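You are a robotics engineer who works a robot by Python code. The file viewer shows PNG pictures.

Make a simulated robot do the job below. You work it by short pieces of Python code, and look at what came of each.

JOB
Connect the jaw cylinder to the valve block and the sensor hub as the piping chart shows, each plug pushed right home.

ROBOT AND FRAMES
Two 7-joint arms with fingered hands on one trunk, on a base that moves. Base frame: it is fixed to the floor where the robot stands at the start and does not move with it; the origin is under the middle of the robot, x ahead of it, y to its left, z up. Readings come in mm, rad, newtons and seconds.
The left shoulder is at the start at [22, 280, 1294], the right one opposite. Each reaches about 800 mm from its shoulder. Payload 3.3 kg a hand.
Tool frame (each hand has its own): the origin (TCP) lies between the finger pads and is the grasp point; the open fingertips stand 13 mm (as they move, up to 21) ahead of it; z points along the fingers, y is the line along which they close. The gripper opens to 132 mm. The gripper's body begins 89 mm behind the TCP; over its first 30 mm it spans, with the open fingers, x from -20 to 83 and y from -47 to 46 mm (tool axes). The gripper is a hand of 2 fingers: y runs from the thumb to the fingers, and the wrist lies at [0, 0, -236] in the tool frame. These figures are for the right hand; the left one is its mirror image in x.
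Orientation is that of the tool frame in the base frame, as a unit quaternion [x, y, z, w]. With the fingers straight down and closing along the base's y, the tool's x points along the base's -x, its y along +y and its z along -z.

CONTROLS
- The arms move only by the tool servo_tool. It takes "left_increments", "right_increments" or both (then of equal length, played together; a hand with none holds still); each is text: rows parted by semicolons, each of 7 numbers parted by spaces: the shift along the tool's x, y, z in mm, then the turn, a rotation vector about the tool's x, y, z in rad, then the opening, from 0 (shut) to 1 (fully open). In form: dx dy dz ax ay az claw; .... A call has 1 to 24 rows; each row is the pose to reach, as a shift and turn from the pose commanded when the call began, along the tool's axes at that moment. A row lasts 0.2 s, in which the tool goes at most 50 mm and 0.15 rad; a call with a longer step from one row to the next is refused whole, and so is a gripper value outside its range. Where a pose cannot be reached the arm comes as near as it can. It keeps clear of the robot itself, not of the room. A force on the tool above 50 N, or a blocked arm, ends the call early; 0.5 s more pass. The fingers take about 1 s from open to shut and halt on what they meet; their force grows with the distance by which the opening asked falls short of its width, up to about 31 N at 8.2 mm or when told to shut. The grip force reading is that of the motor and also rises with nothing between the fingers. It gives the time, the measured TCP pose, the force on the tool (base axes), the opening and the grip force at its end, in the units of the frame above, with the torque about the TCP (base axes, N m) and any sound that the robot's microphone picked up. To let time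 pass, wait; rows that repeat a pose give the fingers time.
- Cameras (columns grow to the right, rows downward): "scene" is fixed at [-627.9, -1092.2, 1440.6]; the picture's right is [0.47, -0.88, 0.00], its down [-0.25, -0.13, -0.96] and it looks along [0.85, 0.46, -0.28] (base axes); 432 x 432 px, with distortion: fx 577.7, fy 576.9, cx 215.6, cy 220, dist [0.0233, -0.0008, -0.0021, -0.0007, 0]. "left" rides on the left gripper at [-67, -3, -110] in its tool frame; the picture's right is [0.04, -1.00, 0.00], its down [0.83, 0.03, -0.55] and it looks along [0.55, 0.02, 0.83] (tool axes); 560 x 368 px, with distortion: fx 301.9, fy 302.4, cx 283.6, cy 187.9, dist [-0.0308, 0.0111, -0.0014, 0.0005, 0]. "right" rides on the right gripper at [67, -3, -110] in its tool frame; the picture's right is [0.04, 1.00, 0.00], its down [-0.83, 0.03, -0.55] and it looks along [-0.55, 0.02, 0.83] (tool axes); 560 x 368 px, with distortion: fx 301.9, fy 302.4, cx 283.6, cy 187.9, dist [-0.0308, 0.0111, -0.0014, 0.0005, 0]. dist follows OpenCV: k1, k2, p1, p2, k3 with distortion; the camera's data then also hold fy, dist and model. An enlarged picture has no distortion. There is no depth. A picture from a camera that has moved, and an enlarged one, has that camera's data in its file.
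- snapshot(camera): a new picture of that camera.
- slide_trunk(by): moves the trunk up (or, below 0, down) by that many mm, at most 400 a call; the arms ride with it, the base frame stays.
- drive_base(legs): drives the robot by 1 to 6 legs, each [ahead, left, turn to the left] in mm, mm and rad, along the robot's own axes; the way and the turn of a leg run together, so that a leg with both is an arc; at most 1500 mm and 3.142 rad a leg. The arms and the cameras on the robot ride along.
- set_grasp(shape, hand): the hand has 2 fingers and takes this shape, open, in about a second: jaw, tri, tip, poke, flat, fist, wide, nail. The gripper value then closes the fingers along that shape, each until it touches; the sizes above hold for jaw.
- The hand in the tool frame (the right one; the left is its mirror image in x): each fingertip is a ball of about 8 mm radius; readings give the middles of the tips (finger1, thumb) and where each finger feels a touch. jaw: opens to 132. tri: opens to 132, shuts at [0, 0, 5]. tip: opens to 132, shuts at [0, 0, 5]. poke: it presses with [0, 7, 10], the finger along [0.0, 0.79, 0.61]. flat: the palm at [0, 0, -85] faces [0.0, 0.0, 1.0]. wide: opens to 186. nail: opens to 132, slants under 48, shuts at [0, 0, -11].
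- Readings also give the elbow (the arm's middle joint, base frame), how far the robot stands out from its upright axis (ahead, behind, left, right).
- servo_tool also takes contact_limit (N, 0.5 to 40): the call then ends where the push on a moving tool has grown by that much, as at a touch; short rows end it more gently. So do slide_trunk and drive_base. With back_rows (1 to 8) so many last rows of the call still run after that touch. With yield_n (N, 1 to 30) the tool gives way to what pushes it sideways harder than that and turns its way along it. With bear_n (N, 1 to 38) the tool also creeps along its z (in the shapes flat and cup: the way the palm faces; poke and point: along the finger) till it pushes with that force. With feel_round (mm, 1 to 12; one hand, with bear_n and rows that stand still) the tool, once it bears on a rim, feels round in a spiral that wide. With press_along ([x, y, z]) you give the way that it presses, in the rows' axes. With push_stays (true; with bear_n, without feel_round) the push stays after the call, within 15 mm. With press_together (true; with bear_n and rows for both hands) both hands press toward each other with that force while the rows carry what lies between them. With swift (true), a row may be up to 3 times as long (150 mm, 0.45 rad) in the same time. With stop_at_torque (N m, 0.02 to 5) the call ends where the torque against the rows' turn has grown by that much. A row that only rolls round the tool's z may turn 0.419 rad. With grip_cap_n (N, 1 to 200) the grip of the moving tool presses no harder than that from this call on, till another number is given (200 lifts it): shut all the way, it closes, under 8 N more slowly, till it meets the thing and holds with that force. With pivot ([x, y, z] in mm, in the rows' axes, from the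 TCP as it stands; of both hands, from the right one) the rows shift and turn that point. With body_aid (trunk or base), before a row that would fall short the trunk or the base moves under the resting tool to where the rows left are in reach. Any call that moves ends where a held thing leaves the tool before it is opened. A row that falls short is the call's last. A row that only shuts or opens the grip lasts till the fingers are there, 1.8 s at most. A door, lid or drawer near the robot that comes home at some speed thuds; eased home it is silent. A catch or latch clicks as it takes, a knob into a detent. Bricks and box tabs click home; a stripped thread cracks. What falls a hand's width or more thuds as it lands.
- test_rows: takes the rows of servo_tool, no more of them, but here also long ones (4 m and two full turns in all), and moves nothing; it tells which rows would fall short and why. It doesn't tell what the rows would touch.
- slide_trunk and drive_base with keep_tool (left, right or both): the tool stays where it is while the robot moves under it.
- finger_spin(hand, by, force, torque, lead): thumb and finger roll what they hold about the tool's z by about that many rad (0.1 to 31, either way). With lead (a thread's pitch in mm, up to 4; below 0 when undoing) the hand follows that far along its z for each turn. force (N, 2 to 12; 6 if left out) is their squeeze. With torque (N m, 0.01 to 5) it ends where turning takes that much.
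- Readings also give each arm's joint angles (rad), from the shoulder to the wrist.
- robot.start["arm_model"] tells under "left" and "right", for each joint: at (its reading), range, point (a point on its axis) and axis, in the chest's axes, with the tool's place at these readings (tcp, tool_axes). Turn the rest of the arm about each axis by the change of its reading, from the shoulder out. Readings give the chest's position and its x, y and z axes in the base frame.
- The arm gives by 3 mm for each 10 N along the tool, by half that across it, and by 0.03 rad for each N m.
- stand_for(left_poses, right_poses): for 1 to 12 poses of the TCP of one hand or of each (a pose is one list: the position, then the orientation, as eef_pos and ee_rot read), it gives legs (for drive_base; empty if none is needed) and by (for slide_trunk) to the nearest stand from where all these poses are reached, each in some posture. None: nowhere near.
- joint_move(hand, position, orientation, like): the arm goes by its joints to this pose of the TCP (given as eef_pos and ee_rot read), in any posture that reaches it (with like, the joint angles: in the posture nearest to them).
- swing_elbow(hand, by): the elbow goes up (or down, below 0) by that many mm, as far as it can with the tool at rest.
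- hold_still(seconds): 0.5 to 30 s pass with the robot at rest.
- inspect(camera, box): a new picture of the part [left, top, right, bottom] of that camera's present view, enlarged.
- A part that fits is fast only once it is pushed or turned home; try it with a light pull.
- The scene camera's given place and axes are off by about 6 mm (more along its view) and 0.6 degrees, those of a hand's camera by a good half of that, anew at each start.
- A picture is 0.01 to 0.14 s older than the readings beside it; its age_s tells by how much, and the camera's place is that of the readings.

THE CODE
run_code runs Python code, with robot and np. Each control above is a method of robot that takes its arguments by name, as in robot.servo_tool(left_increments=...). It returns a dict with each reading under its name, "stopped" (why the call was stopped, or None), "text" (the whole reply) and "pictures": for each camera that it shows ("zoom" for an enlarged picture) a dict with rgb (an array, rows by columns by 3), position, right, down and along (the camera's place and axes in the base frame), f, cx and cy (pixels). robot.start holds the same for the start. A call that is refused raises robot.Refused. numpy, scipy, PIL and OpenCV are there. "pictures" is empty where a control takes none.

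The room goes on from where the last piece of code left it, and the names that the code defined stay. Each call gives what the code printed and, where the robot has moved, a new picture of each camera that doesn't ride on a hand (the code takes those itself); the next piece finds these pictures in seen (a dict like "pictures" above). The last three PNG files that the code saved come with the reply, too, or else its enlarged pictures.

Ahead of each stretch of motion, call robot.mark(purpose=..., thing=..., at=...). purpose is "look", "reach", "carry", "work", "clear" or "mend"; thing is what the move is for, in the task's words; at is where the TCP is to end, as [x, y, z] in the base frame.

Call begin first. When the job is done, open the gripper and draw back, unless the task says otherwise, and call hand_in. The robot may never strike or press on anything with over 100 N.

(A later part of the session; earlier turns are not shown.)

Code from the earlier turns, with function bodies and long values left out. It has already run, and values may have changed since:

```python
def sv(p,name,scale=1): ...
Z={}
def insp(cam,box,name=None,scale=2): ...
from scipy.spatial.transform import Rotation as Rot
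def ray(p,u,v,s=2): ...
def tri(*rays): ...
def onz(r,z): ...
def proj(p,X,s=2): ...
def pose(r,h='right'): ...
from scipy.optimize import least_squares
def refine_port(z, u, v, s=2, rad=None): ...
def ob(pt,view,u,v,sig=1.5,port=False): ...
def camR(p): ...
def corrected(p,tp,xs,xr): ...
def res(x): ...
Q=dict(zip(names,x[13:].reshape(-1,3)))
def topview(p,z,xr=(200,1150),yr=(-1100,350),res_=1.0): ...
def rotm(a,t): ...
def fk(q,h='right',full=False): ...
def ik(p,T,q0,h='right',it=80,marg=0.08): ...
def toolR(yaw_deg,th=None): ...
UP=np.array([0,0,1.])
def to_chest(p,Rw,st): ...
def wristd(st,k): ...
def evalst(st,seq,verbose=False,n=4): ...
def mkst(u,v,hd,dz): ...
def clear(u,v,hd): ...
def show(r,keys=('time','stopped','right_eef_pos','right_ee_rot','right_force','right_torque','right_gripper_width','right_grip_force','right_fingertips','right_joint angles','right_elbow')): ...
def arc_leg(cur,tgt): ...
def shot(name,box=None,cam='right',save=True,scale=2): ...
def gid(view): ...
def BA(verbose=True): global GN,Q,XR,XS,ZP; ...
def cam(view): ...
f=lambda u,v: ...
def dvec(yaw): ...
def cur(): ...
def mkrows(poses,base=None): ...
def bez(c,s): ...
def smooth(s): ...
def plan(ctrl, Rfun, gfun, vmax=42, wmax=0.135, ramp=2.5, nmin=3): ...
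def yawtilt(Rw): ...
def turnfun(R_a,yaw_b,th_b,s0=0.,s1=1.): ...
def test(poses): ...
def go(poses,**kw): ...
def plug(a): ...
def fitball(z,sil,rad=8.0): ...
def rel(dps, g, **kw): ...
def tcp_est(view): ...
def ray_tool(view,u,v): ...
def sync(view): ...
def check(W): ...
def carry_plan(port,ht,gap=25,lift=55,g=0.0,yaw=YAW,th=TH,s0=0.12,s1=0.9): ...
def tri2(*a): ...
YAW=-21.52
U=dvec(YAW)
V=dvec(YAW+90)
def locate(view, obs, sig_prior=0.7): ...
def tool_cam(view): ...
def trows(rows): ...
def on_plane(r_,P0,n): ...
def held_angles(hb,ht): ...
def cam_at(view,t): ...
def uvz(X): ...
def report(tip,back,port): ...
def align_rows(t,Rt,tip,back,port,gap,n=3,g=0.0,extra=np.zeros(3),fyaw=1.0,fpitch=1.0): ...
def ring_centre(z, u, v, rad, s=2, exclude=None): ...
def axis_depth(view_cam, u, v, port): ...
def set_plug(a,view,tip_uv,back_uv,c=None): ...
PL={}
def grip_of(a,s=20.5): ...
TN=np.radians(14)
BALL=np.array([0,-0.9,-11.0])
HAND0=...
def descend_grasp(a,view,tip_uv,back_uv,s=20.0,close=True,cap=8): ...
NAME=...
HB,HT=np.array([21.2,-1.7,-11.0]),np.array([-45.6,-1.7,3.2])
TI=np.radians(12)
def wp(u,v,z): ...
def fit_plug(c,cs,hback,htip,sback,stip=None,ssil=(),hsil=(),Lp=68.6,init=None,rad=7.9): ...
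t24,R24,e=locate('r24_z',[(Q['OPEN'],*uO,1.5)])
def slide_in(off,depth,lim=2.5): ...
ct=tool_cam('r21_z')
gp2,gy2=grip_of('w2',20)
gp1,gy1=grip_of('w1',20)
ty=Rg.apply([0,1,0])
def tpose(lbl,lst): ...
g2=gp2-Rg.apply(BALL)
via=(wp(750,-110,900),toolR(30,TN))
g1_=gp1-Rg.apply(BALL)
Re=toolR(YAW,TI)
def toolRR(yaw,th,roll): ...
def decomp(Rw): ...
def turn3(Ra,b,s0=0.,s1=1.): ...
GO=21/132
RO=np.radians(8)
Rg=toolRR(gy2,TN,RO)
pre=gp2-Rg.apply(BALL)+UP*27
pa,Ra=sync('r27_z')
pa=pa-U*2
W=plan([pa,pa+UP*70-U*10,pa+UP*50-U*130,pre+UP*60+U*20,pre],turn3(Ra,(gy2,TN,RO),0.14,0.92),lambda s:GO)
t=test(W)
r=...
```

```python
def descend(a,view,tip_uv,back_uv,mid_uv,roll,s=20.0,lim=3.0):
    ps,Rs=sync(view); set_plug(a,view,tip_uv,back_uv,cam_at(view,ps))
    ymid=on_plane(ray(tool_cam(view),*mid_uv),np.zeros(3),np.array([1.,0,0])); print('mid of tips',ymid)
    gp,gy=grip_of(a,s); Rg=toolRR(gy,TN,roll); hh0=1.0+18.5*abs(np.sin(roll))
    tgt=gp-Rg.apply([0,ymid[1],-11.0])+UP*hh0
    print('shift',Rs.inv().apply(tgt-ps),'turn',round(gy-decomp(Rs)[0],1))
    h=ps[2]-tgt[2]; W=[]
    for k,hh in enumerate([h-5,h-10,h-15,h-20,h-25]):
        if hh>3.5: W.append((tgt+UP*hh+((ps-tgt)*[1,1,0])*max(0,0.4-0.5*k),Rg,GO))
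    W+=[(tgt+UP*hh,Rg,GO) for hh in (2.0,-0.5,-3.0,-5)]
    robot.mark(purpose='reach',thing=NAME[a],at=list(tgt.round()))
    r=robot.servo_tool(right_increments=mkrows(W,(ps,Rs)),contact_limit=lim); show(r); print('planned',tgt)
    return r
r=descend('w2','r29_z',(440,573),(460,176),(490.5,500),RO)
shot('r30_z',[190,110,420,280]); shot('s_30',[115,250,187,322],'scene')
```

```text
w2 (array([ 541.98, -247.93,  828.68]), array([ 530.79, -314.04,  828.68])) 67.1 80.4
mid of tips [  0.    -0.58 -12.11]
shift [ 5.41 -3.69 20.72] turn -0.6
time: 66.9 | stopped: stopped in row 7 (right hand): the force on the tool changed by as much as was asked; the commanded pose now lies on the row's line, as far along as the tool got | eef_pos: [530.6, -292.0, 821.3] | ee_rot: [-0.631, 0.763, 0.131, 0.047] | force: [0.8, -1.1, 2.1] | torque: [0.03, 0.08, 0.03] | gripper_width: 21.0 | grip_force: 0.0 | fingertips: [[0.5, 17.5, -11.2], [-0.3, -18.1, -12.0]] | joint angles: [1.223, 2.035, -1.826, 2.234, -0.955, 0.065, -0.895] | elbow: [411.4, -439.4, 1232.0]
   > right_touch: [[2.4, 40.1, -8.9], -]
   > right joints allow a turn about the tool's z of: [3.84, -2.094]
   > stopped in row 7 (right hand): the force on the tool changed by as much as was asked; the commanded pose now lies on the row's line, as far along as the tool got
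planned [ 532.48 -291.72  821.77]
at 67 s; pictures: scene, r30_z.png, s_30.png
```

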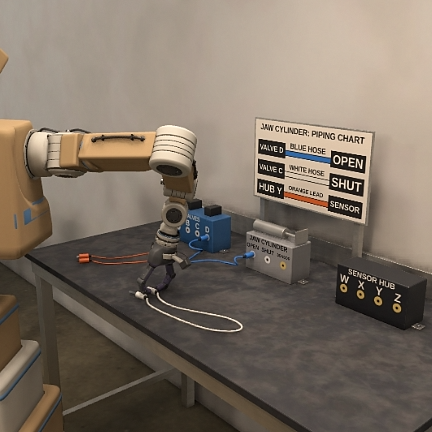

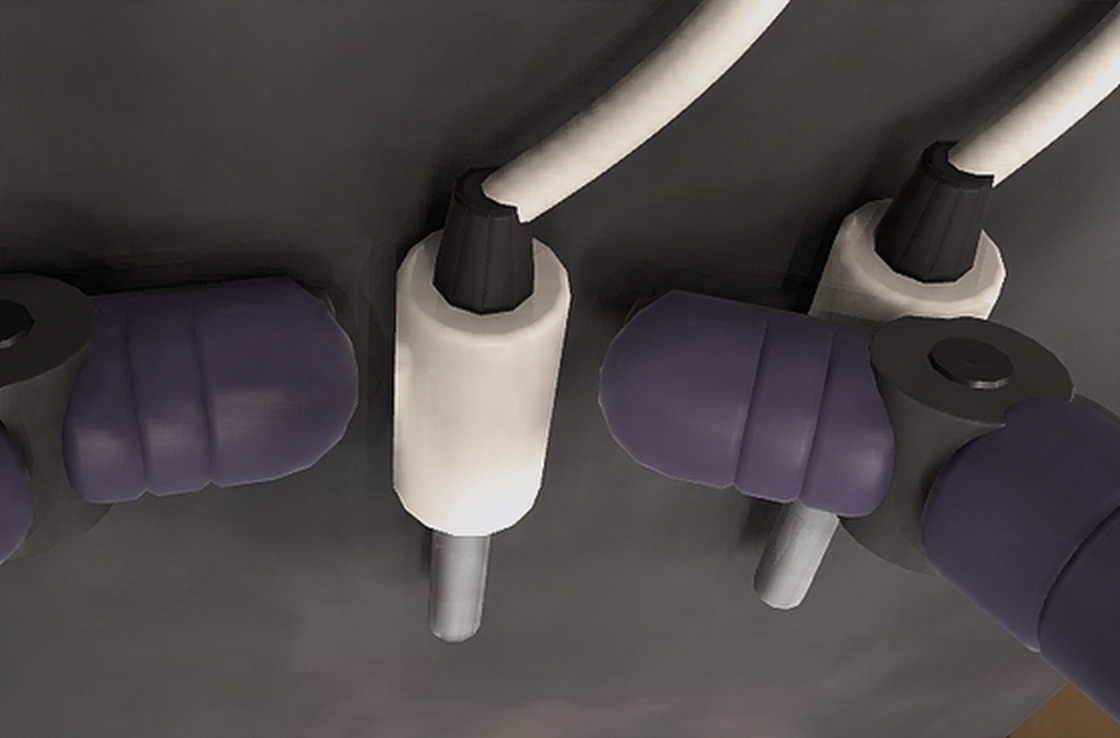

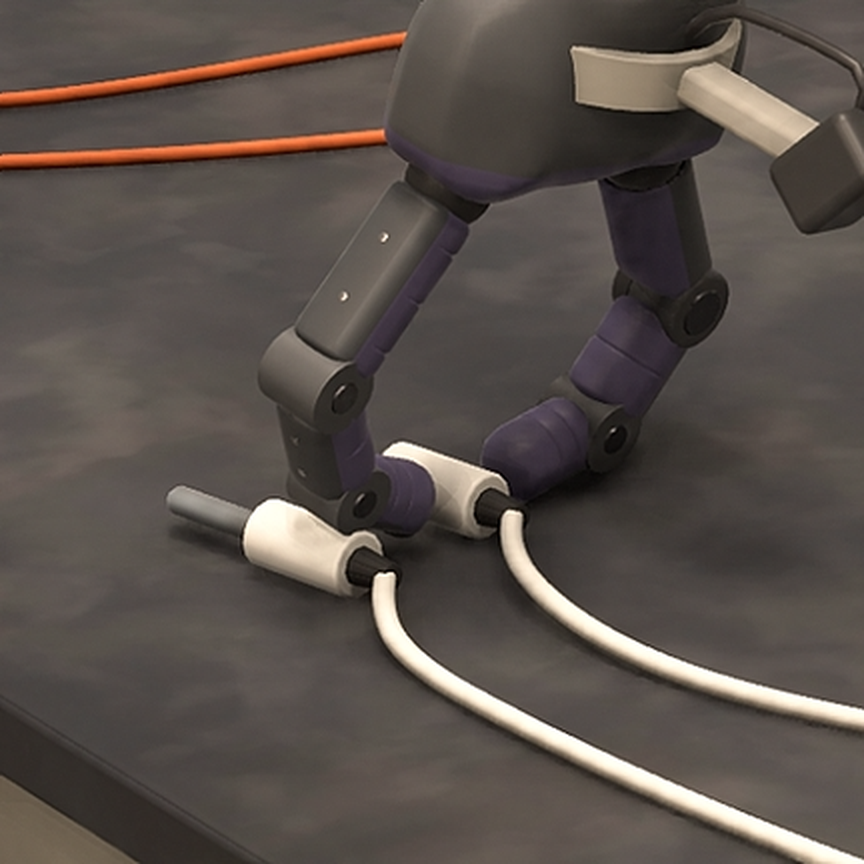

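```python
def plug_in_tool(view,a,tip_uv,back_uv,hsil=()):
    tip,back=PL[a]; t,Rt,e=locate(view,[(back,*back_uv,4),(tip,*tip_uv,4)],sig_prior=0.8)
    hb,ht=Rt.inv().apply(back-t),Rt.inv().apply(tip-t); s=hb[0]/(hb[0]-ht[0]); X=hb+(ht-hb)*s
    print(t,e,'axis at x=0',X,'h',round((X[2]+11.5)*np.cos(TN),1))
    ct=tool_cam(view); d=(ht-hb)/np.linalg.norm(ht-hb)
    for uv in hsil:
        o,e_=ray(ct,*uv); n=np.cross(e_,d); print(' radius',abs((hb-o)@n)/np.linalg.norm(n),end='')
    print()
plug_in_tool('r30_z','w2',(455,630),(485,193),[(397,285),(571,290),(393,480),(541,490)])
```

```text
[ 532.19 -291.65  820.52] [ 0.69  0.39 -0.04 -0.33  0.46  0.13 -0.48] axis at x=0 [ 0.   -1.19 -8.66] h 2.8
 radius 6.83021970722859 radius 7.8227925389251585 radius 7.232009706804579 radius 7.637362353252082
at 67 s; pictures: none, as the robot has not moved
```

```python
r=robot.servo_tool(right_increments='0 0 0 0 0 0 0',grip_cap_n=8); show(r)
shot('r31_z',[200,120,380,300])
Re=toolRR(YAW,TI,RO); end=Q['SHUT']-U*20-Re.apply(HT); pa,Ra=cur()
W=plan([pa,pa+UP*85+U*10,wp(740,-170,900),end-U*40+UP*8,end],turn3(Ra,(YAW,TI,RO),0.08,0.88),lambda s:0,vmax=36)
HANDPTS=np.r_[HAND0,[HT]]; check(W); t=test(W)
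for p,Rw,g in W: print(round(p@U),round(p@V),round(p[2]),round(yawtilt(Rw)[0]),end=' | ')
if 'every row' in t['text'] and r['right_gripper_width']>8:
    robot.mark(purpose='carry',thing='white hose plug to the SHUT port',at=list(end.round()))
    r=go(W); print(end)
    shot('r32_z',[200,120,380,300]); shot('s_32',[228,236,290,298],'scene')
```

```text
time: 68.2 | stopped: None | eef_pos: [531.8, -292.4, 822.1] | ee_rot: [-0.631, 0.763, 0.132, 0.046] | force: [0.9, -0.9, 4.3] | torque: [-0.04, 0.13, 0.02] | gripper_width: 10.4 | grip_force: 8.2 | fingertips: [[-0.2, 10.5, -12.1], [0.2, -14.0, -12.7]] | joint angles: [1.223, 2.032, -1.82, 2.232, -0.96, 0.07, -0.894] | elbow: [411.4, -439.4, 1232.0]
   > right_mean force: [-0.09, -0.6, 3.29]
   > right_touch: [[-0.8, 5.7, -6.9], [-2.2, -8.2, -7.6]]
   > right joints allow a turn about the tool's z of: [3.84, -2.094]
nearest to the faces 20.0 camera over table 73.8
17 rows: every row is in reach
right fingertips at the last pose, as now bent (base frame): [[732.0, -473.0, 877.0], [722.0, -496.0, 873.0]]
604 -77 832 80 | 612 -81 850 78 | 623 -88 862 71 | 637 -96 872 63 | 653 -106 879 56 | 671 -116 884 48 | 690 -127 887 40 | 710 -137 888 33 | 730 -147 888 25 | 750 -155 886 18 | 769 -163 884 10 | 787 -169 881 2 | 803 -174 877 -5 | 819 -178 874 -13 | 833 -180 870 -20 | 850 -182 866 -22 | 857 -182 865 -22 | time: 72.1 | stopped: None | eef_pos: [731.0, -483.1, 864.5] | ee_rot: [0.191, 0.973, 0.052, 0.117] | force: [1.1, 0.0, -0.8] | torque: [-0.02, -0.05, -0.01] | gripper_width: 9.0 | grip_force: 3.4 | fingertips: [[-0.4, 11.2, -10.9], [0.2, -14.0, -12.7]] | joint angles: [1.344, 1.827, -1.623, 1.358, -1.042, 0.195, 0.351] | elbow: [467.5, -433.7, 1210.8]
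   > right_touch: [[1.4, 6.2, -4.3], [1.5, -9.3, -4.5]]
   > right joints allow a turn about the tool's z of: [2.793, -4.538]
[ 730.34 -483.85  864.68]
at 72 s; pictures: scene, r31_z.png, r32_z.png, s_32.png
```

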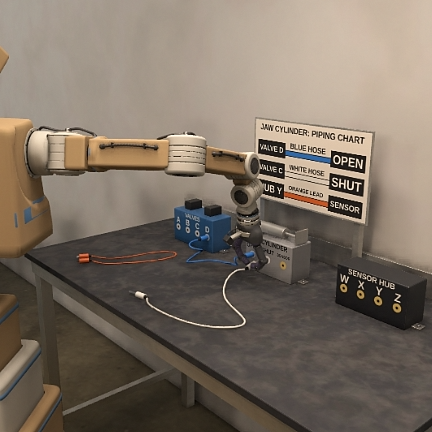

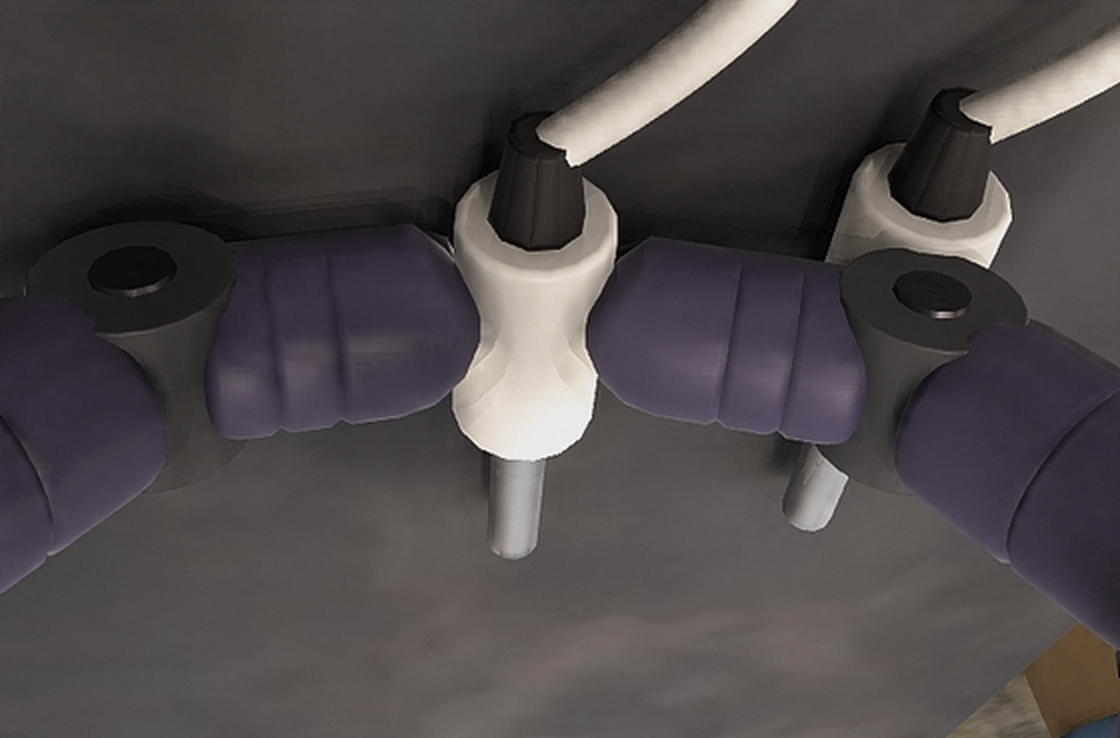

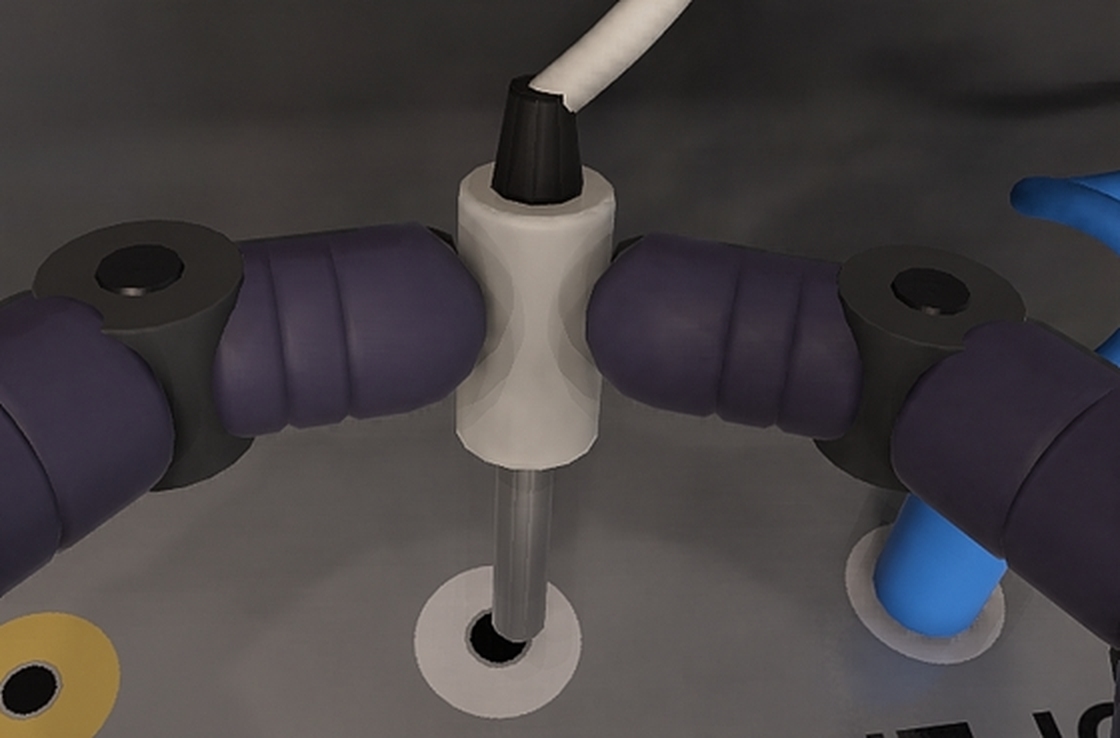

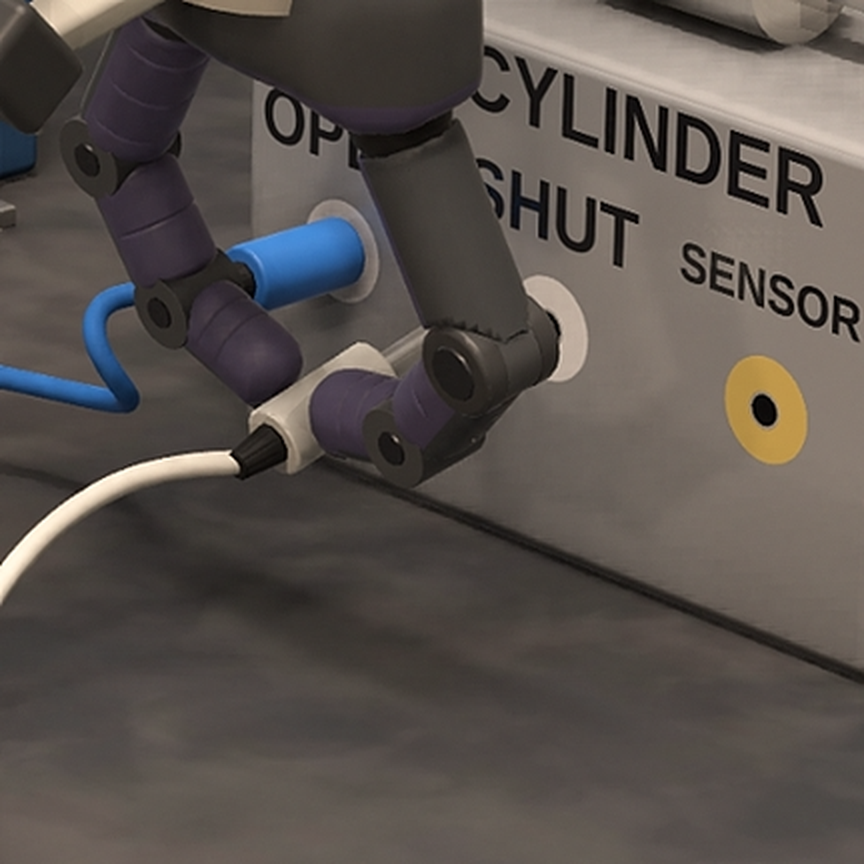

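```python
uN=refine_port(Z['r32_z'],30,690,rad=25); uS=np.array(ring_centre(Z['r32_z'],497,641,80))-[-0.5,4.3]; print(uN,uS)
t32,R32,e=locate('r32_z',[(Q['SHUT'],*uS,1.5),(Q['SENSOR'],*uN,1)]); print(t32,e,tcp_est('r32_z')[0])
c=cam_at('r32_z',t32); cs=cam('s_32'); print(proj(cs,Q['SENSOR']),refine_port(Z['s_32'],764,409))
tip,back=fit_plug(c,cs,(541,87),(519,633),(238,465),ssil=[(258,404),(352,345),(298,470)],hsil=[(458,200),(615,208),(456,425),(599,430)],init=t32-U*22+UP*0,rad=7.6)
report(tip,back,'SHUT'); hb,ht=R32.inv().apply(back-t32),R32.inv().apply(tip-t32); print(hb,ht,held_angles(hb,ht))
```

```text
(np.float64(28.717649675861193), np.float64(689.5498601754163)) [497.03 646.36]
[ 731.58 -481.32  862.44] [-0.69  1.   -2.58 -0.57 -4.38  0.42  2.31] [ 733.14 -480.95  864.01]
[763.86 409.74] (np.float64(763.9285562632697), np.float64(409.91072186836516))
fit residuals [-0.   1.8  0.1 -0.1  0.1 -1.9  0.8  0.4 -0.4 -0.5 -0.9 -0.8  0.1  0.1]
tip-port [-17.47   1.34   8.41] len 68.7 yaw -1.8 pitch 15.3
[18.46 -2.11 -2.81] [-50.09  -1.72  -6.76] (np.float64(-3.2941124873708385), np.float64(0.3299714933738008))
at 72 s; pictures: none, as the robot has not moved
```

```python
t32,R32,e=locate('r32_z',[(Q['SHUT'],498.5,637,2),(Q['SENSOR'],*uN,1)]); print(t32,e)
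c=cam_at('r32_z',t32)
tip,back=fit_plug(c,cs,(541,87),(519,633),(238,465),ssil=[(258,404),(352,345),(298,470)],hsil=[(458,200),(615,208),(456,425),(599,430)],init=t32-U*22+UP*0,rad=7.6)
report(tip,back,'SHUT'); hb,ht=R32.inv().apply(back-t32),R32.inv().apply(tip-t32); print(hb,ht,held_angles(hb,ht),decomp(R32))
def pivot_path(t,Rt,ht,Rend,goal,n,g=0.0):
    tip=t+Rt.apply(ht); rv=(Rend*Rt.inv()).as_rotvec(); out=[]
    for s in np.linspace(0,1,n+1)[1:]:
        k=smooth(s*0.9+0.1*s*s) if s<1 else 1; Rk=Rot.from_rotvec(rv*k)*Rt
        out.append((tip+(goal-tip)*k-Rk.apply(ht),Rk,g))
    return out
Re=toolRR(YAW-0.3,np.radians(-1.5),np.radians(-5))
W=pivot_path(t32,R32,ht,Re,Q['SHUT']-U*6,6)
Wt=W+[(W[-1][0]+U*18,Re,0)]
t=robot.test_rows(right_increments=mkrows(Wt,(t32,R32))); print(t['text'])
if 'every row' in t['text']:
    robot.mark(purpose='work',thing='white hose plug into the SHUT port',at=list((W[-1][0]+U*36).round()))
    r=robot.servo_tool(right_increments=mkrows(W,(t32,R32))); show(r)
    shot('r33_z',[200,120,380,300]); shot('s_33',[228,236,290,298],'scene')
```

```text
[ 732.02 -481.61  862.55] [-0.08  0.59 -2.43 -0.78  0.06  0.41 -0.39]
fit residuals [ 0.   1.3  0.  -0.2  0.2 -1.3  0.4  0.5 -0.4 -0.5 -0.9 -0.9 -0.   0. ]
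tip-port [-17.23   1.2    8.63] len 68.7 yaw -1.8 pitch 15.4
[18.72 -2.11 -2.87] [-49.85  -1.74  -6.93] (np.float64(-3.3817620148885226), np.float64(0.3086644889962375)) [-21.32   0.21   0.15]
every row is in reach
right fingertips at the last pose, as now bent (base frame): [[758.0, -484.0, 876.0], [749.0, -507.0, 879.0]]
time: 73.8 | stopped: None | eef_pos: [737.3, -489.8, 866.5] | ee_rot: [0.191, 0.981, -0.041, -0.021] | force: [0.1, 0.2, 0.6] | torque: [-0.01, 0.01, -0.01] | gripper_width: 7.5 | grip_force: 3.6 | fingertips: [[-0.4, 11.2, -10.9], [-0.1, -14.5, -11.3]] | joint angles: [1.559, 1.443, -1.698, 0.84, -1.48, 0.024, 0.161] | elbow: [570.0, -392.6, 1196.7]
   > right_touch: [[-0.5, 6.6, -2.9], [2.7, -8.4, -4.1]]
   > right joints allow a turn about the tool's z of: [2.793, -3.142]
at 74 s; pictures: scene, r33_z.png, s_33.png
```

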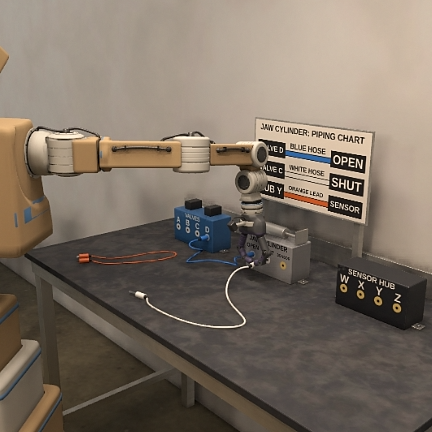

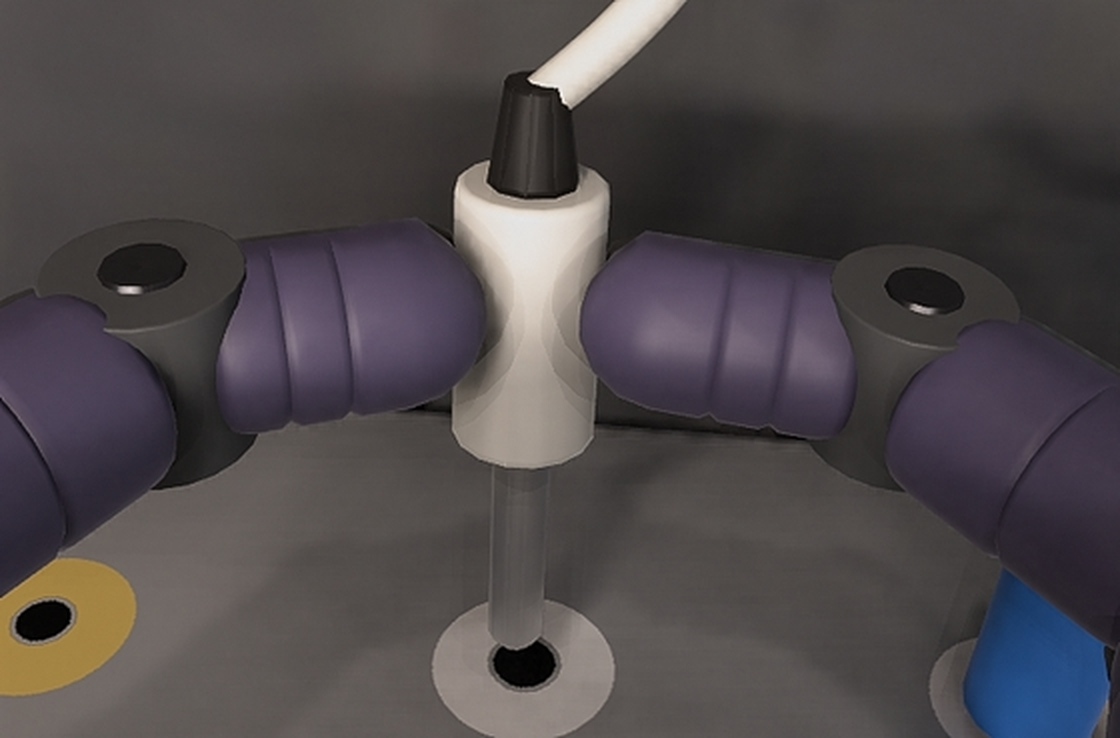

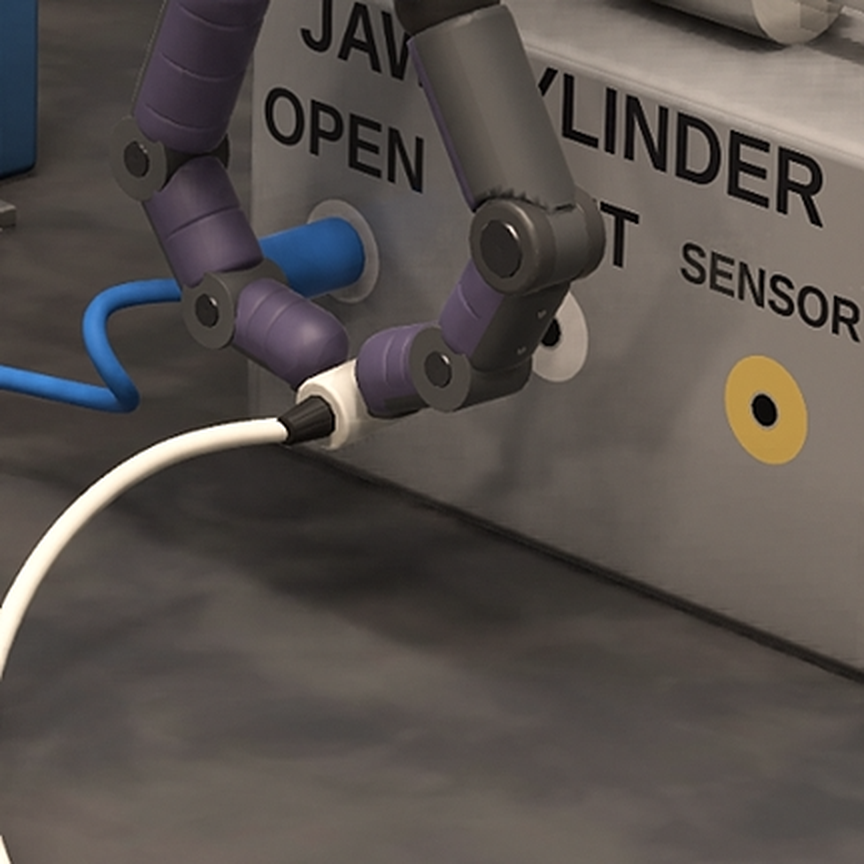

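```python
uN=refine_port(Z['r33_z'],43,620,rad=25)
t33,R33,e=locate('r33_z',[(Q['SHUT'],524.5,664,1.5),(Q['SENSOR'],*uN,1)]); print(t33,e)
c=cam_at('r33_z',t33); cs=cam('s_33')
tip,back=fit_plug(c,cs,(537,81),(516,641),(286,431),ssil=[(308,380),(350,362),(345,446)],hsil=[(454,195),(610,203),(452,425),(595,430)],init=t33-U*22+UP*0,rad=7.6)
report(tip,back,'SHUT'); hb,ht=R33.inv().apply(back-t33),R33.inv().apply(tip-t33); print(hb,ht,held_angles(hb,ht),decomp(R33))
```

```text
[ 738.4  -489.1   865.53] [ 1.14  0.25 -0.24 -0.37 -0.71  0.36  0.62]
fit residuals [-0.2  0.7 -0.1 -0.1  0.1 -0.7  0.4 -0.5 -0.4 -1.  -0.9 -0.8 -0.  -0.1]
tip-port [-6.17 -0.99  2.05] len 68.7 yaw 0.3 pitch 4.4
[18.8  -2.32 -1.25] [-49.49  -1.87  -8.39] (np.float64(-5.967743532360107), np.float64(0.3741021088566104)) [-21.97  -0.03  -0.09]
at 74 s; pictures: none, as the robot has not moved
```

```python
r=rel([U*3.5+V*1.0-UP*2.2,U*7+V*1.0-UP*2.2,U*10.5+V*1.0-UP*1.6],0.0)
shot('r34_z',[200,120,380,300]); shot('s_34',[228,236,290,298],'scene')
```

```text
time: 75.5 | stopped: None | eef_pos: [746.6, -492.1, 862.9] | ee_rot: [0.191, 0.981, -0.041, -0.021] | force: [0.0, 0.0, -0.7] | torque: [-0.06, 0.03, 0.01] | gripper_width: 7.6 | grip_force: 3.7 | fingertips: [[-0.4, 11.2, -10.9], [-0.1, -14.5, -11.3]] | joint angles: [1.55, 1.381, -1.716, 0.712, -1.471, 0.052, 0.099] | elbow: [581.0, -381.6, 1195.2]
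   > right_touch: [[0.3, 6.2, -3.1], [2.3, -8.3, -4.6]]
   > right joints allow a turn about the tool's z of: [2.793, -3.316]
at 76 s; pictures: scene, r34_z.png, s_34.png
```

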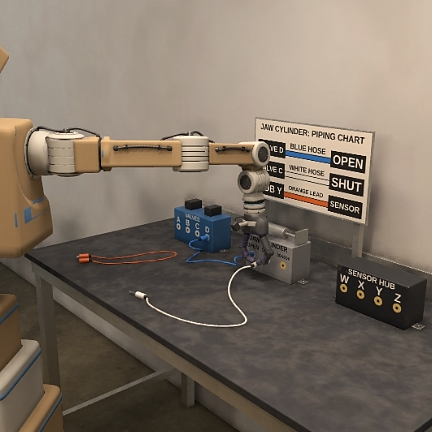

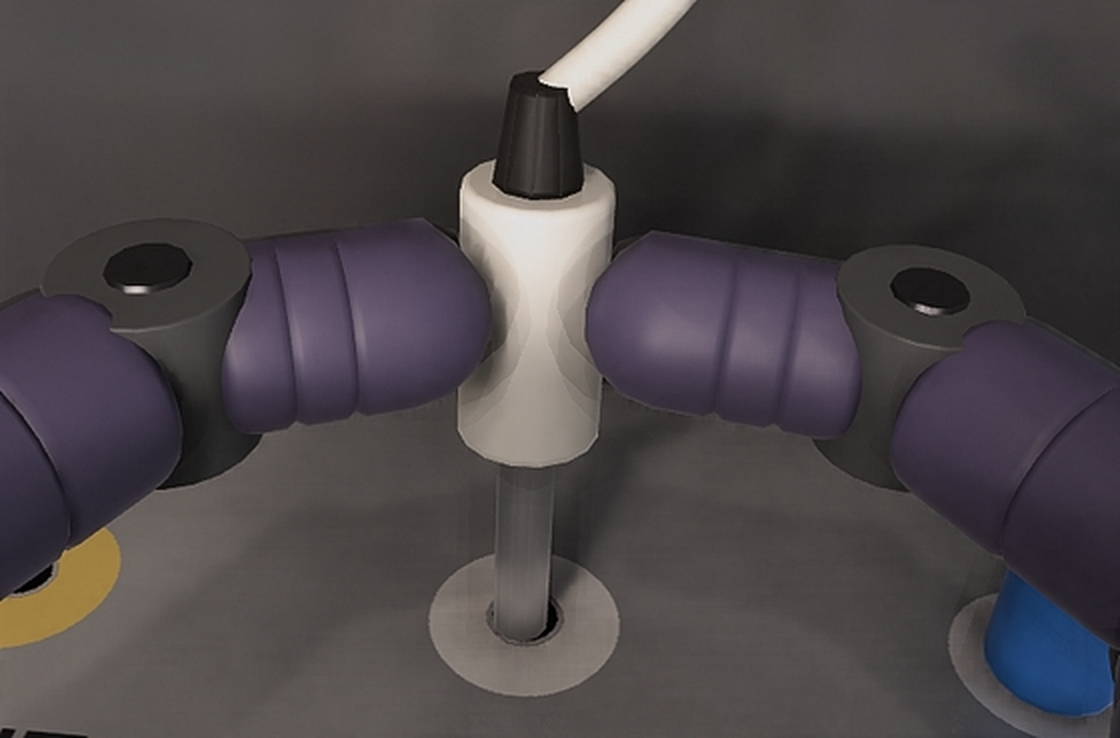

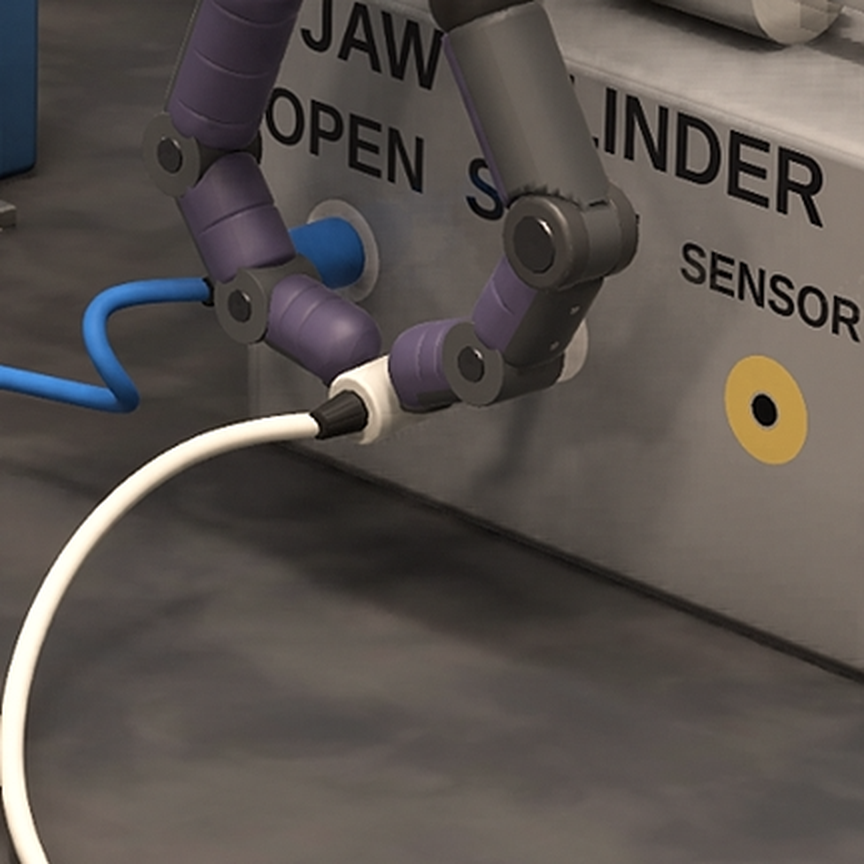

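```python
print(axis_depth(cam('s_34'),319,427,'SHUT'))
r=rel([U*2.5+V*0.3+UP*1.5,U*5.5+V*0.3+UP*3.0,U*8.5+V*0.3+UP*3.6,U*11.5+V*0.3+UP*3.8],0.0)
shot('r35_z',[200,120,380,300]); shot('s_35',[228,236,290,298],'scene')
```

```text
(np.float64(-65.94568078546266), array([-65.95,  -2.29,  -4.22]))
time: 76.9 | stopped: None | eef_pos: [757.3, -495.4, 868.8] | ee_rot: [0.191, 0.981, -0.041, -0.021] | force: [-1.3, -0.2, 1.6] | torque: [-0.01, -0.02, -0.01] | gripper_width: 8.0 | grip_force: 3.3 | fingertips: [[0.4, 10.9, -11.8], [-0.4, -12.4, -11.5]] | joint angles: [1.588, 1.278, -1.85, 0.525, -1.449, 0.159, 0.023] | elbow: [603.7, -364.3, 1193.9]
   > right_touch: [[-5.1, 4.9, -4.3], [-5.6, -7.6, -3.7]]
   > right joints allow a turn about the tool's z of: [2.967, -3.142]
at 77 s; pictures: scene, r35_z.png, s_35.png
```

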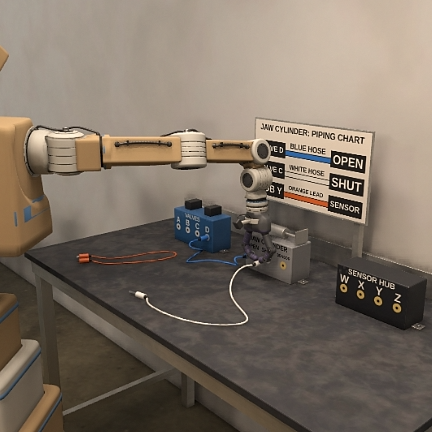

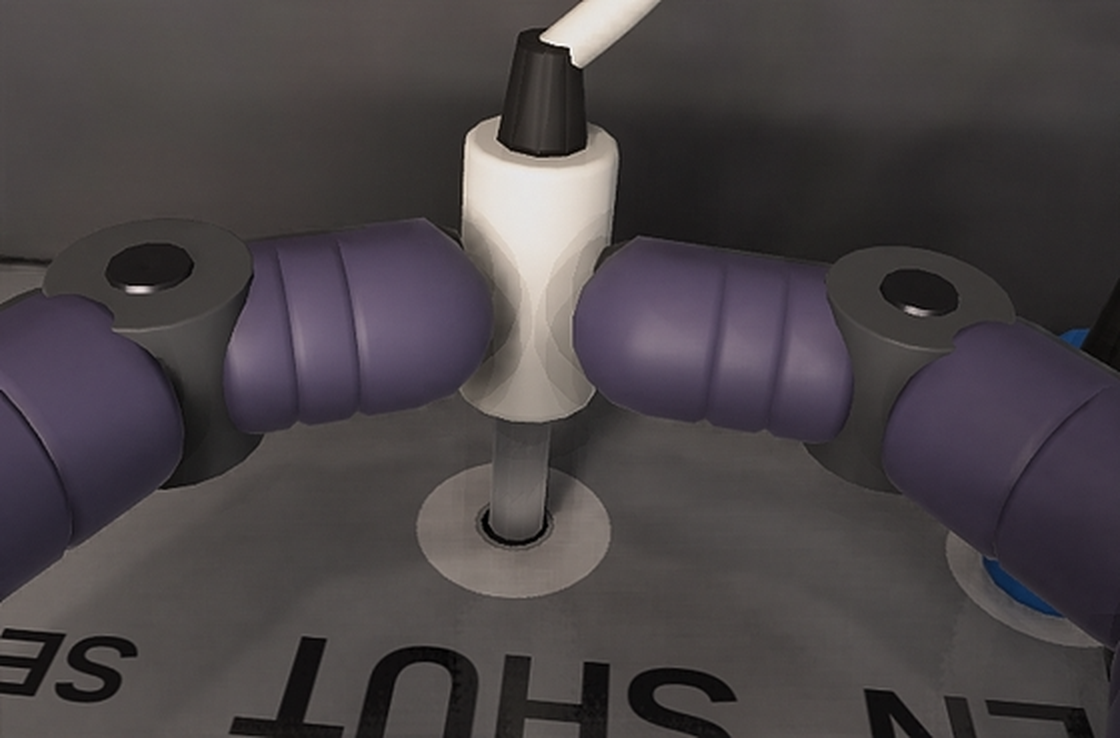

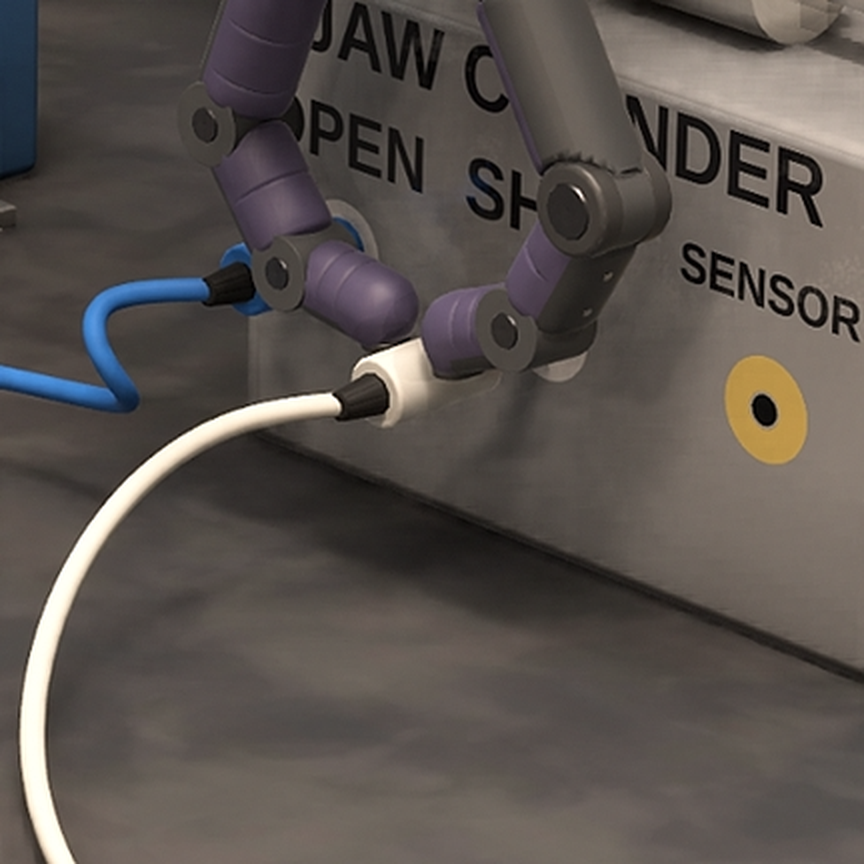

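```python
t35,R35,e=locate('r35_z',[(Q['SHUT'],513,525,2)]); print(t35,e,tcp_est('r35_z')[0])
c=cam_at('r35_z',t35); cs=cam('s_35')
back,e2=tri(ray(c,545,39),ray(cs,338,406)); print(uvz(back-Q['SHUT']),e2)
print('balls',uvz(t35+R35.apply([0,-1,-11.5])-Q['SHUT']),decomp(R35))
```

```text
[ 757.73 -494.35  868.35] [-0.03  1.47 -0.64  0.47 -0.24] [ 758.2  -495.34  868.79]
[-57.92   0.94  -2.82] [0.2, 0.2]
balls [-35.64   2.87   9.15] [-21.97  -0.03  -0.09]
at 77 s; pictures: none, as the robot has not moved
```

```python
Re=toolRR(YAW,TI,0); goal=Q['SHUT']-U*39.5+V*0.5-UP*1.0; bl=np.array([0,-0.9,-11.5])
W=pivot_path(t35,R35,bl,Re,goal,4,GO)
robot.mark(purpose='mend',thing='white hose plug in the SHUT port',at=list(W[-1][0].round()))
r=robot.servo_tool(right_increments=mkrows([(t35,R35,GO)]+W,(t35,R35))); show(r)
shot('r36_z',[200,120,380,300]); shot('s_36',[228,236,290,298],'scene')
```

```text
time: 79.1 | stopped: None | eef_pos: [755.8, -495.9, 856.2] | ee_rot: [0.188, 0.977, -0.024, 0.1] | force: [0.0, 0.3, -0.5] | torque: [0.01, 0.02, 0.0] | gripper_width: 20.1 | grip_force: 0.1 | fingertips: [[0.5, 17.4, -11.6], [0.4, -18.7, -11.4]] | joint angles: [1.559, 1.684, -1.735, 1.223, -1.187, 0.003, 0.309] | elbow: [503.0, -428.5, 1192.2]
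   > right joints allow a turn about the tool's z of: [2.793, -3.316]
at 79 s; pictures: scene, r36_z.png, s_36.png
```

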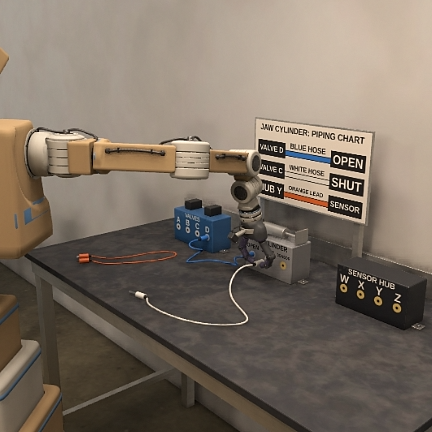

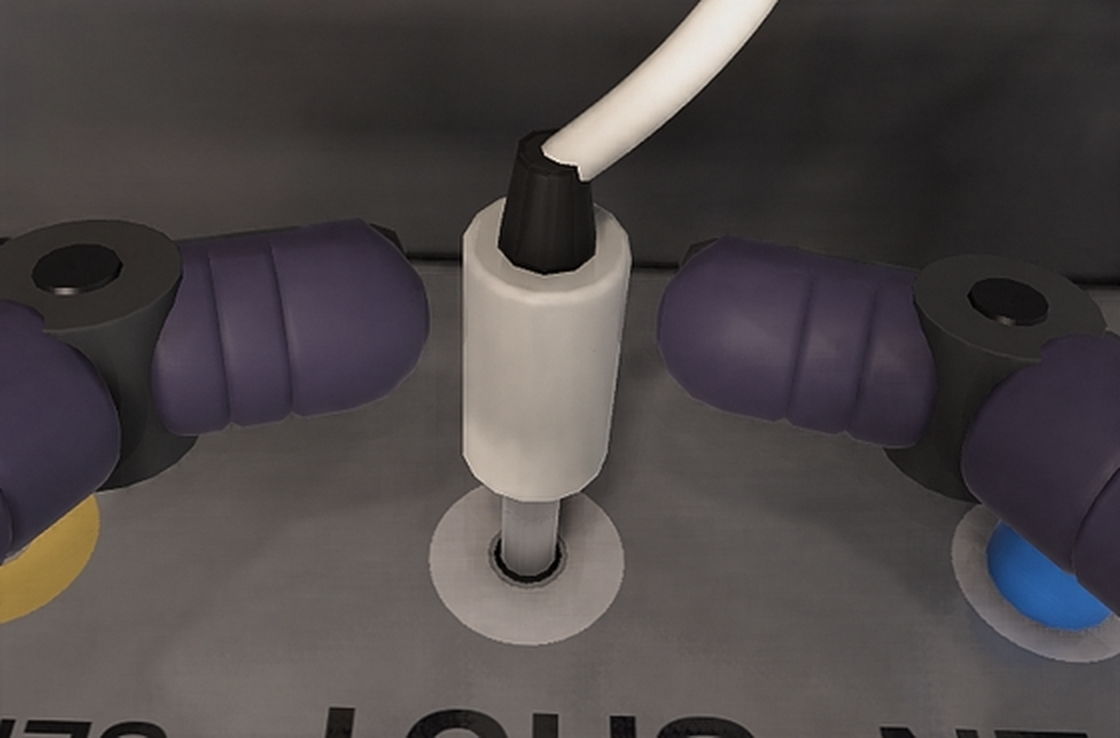

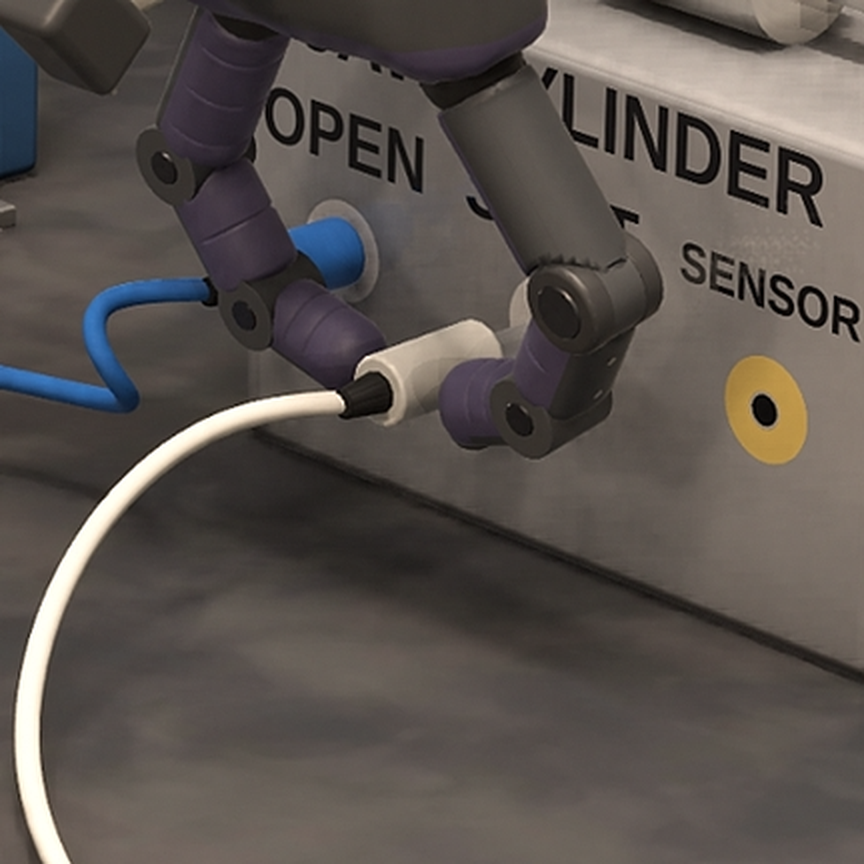

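```python
cs=cam('s_36'); print(axis_depth(cs,342,403,'SHUT'))
t36,R36,e=locate('r36_z',[(Q['SHUT'],527,556,2)]); print(t36,e,tcp_est('r36_z')[0])
c=cam_at('r36_z',t36)
back,e2=tri(ray(c,550,150),ray(cs,342,403)); print(uvz(back-Q['SHUT']),e2)
print('balls',uvz(t36+R36.apply([0,-1,-11.5])-Q['SHUT']),decomp(R36))
print([proj(cs,t36+R36.apply(p)) for p in ([12,-38,-23],[12,36,-23],[0,-18.7,-11.4])])
# same check in the earlier, centred grip at OPEN
print([proj(cam('s_24'),t24+R24.apply(p)) for p in ([12,-33.5,-23],[12,30,-23])])
```

```text
(np.float64(-58.255820277735744), array([-58.26,  -0.81,  -1.5 ]))
[ 757.08 -496.19  857.44] [ 0.33 -0.51  0.78 -0.13  0.29] [ 757.9  -495.76  857.59]
[-58.18  -0.32  -1.91] [0.4, 0.4]
balls [-38.22   0.02  -2.02] [-21.84   0.21  -0.01]
[array([493.19, 405.77]), array([234.05, 307.77]), array([474.1 , 405.33])]
[array([380.36, 378.76]), array([172.78, 295.88])]
at 79 s; pictures: none, as the robot has not moved
```

```python
robot.mark(purpose='work',thing='white hose plug into the SHUT port',at=list((t36+U*20).round()))
r=rel([UP*1.5-U*0.8,UP*1.5-U*0.8],[GO,0.0],grip_cap_n=200)
shot('r37a_z',[200,120,380,300])
if r['right_grip_force']>20:
    r=rel([U*s+UP*0.6 for s in (3,7,11)],0.0,contact_limit=14)
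shot('r37_z',[200,120,380,300]); shot('s_37',[228,236,290,298],'scene')
```

```text
time: 80.5 | stopped: None | eef_pos: [755.5, -495.9, 858.8] | ee_rot: [0.188, 0.977, -0.021, 0.099] | force: [0.8, -1.0, -0.3] | torque: [0.01, 0.01, -0.02] | gripper_width: 9.1 | grip_force: 31.3 | fingertips: [[-0.1, 11.8, -12.6], [-0.5, -12.2, -12.5]] | joint angles: [1.56, 1.689, -1.728, 1.229, -1.196, 0.002, 0.307] | elbow: [507.5, -425.3, 1194.8]
   > right_touch: [[-0.5, 7.1, -11.1], [0.6, -7.0, -11.7]]
   > right joints allow a turn about the tool's z of: [2.618, -3.316]
time: 81.6 | stopped: None | eef_pos: [762.4, -499.7, 860.7] | ee_rot: [0.187, 0.977, -0.022, 0.098] | force: [-4.9, 2.8, 0.0] | torque: [-0.01, -0.02, -0.01] | gripper_width: 9.1 | grip_force: 31.4 | fingertips: [[-0.1, 11.8, -12.6], [-0.5, -12.2, -12.5]] | joint angles: [1.553, 1.648, -1.724, 1.152, -1.197, 0.024, 0.276] | elbow: [513.9, -419.7, 1194.2]
   > right_touch: [[0.0, 6.8, -11.7], [-0.3, -7.4, -11.6]]
   > right joints allow a turn about the tool's z of: [2.618, -3.316]
at 82 s; pictures: scene, r37a_z.png, r37_z.png, s_37.png
```

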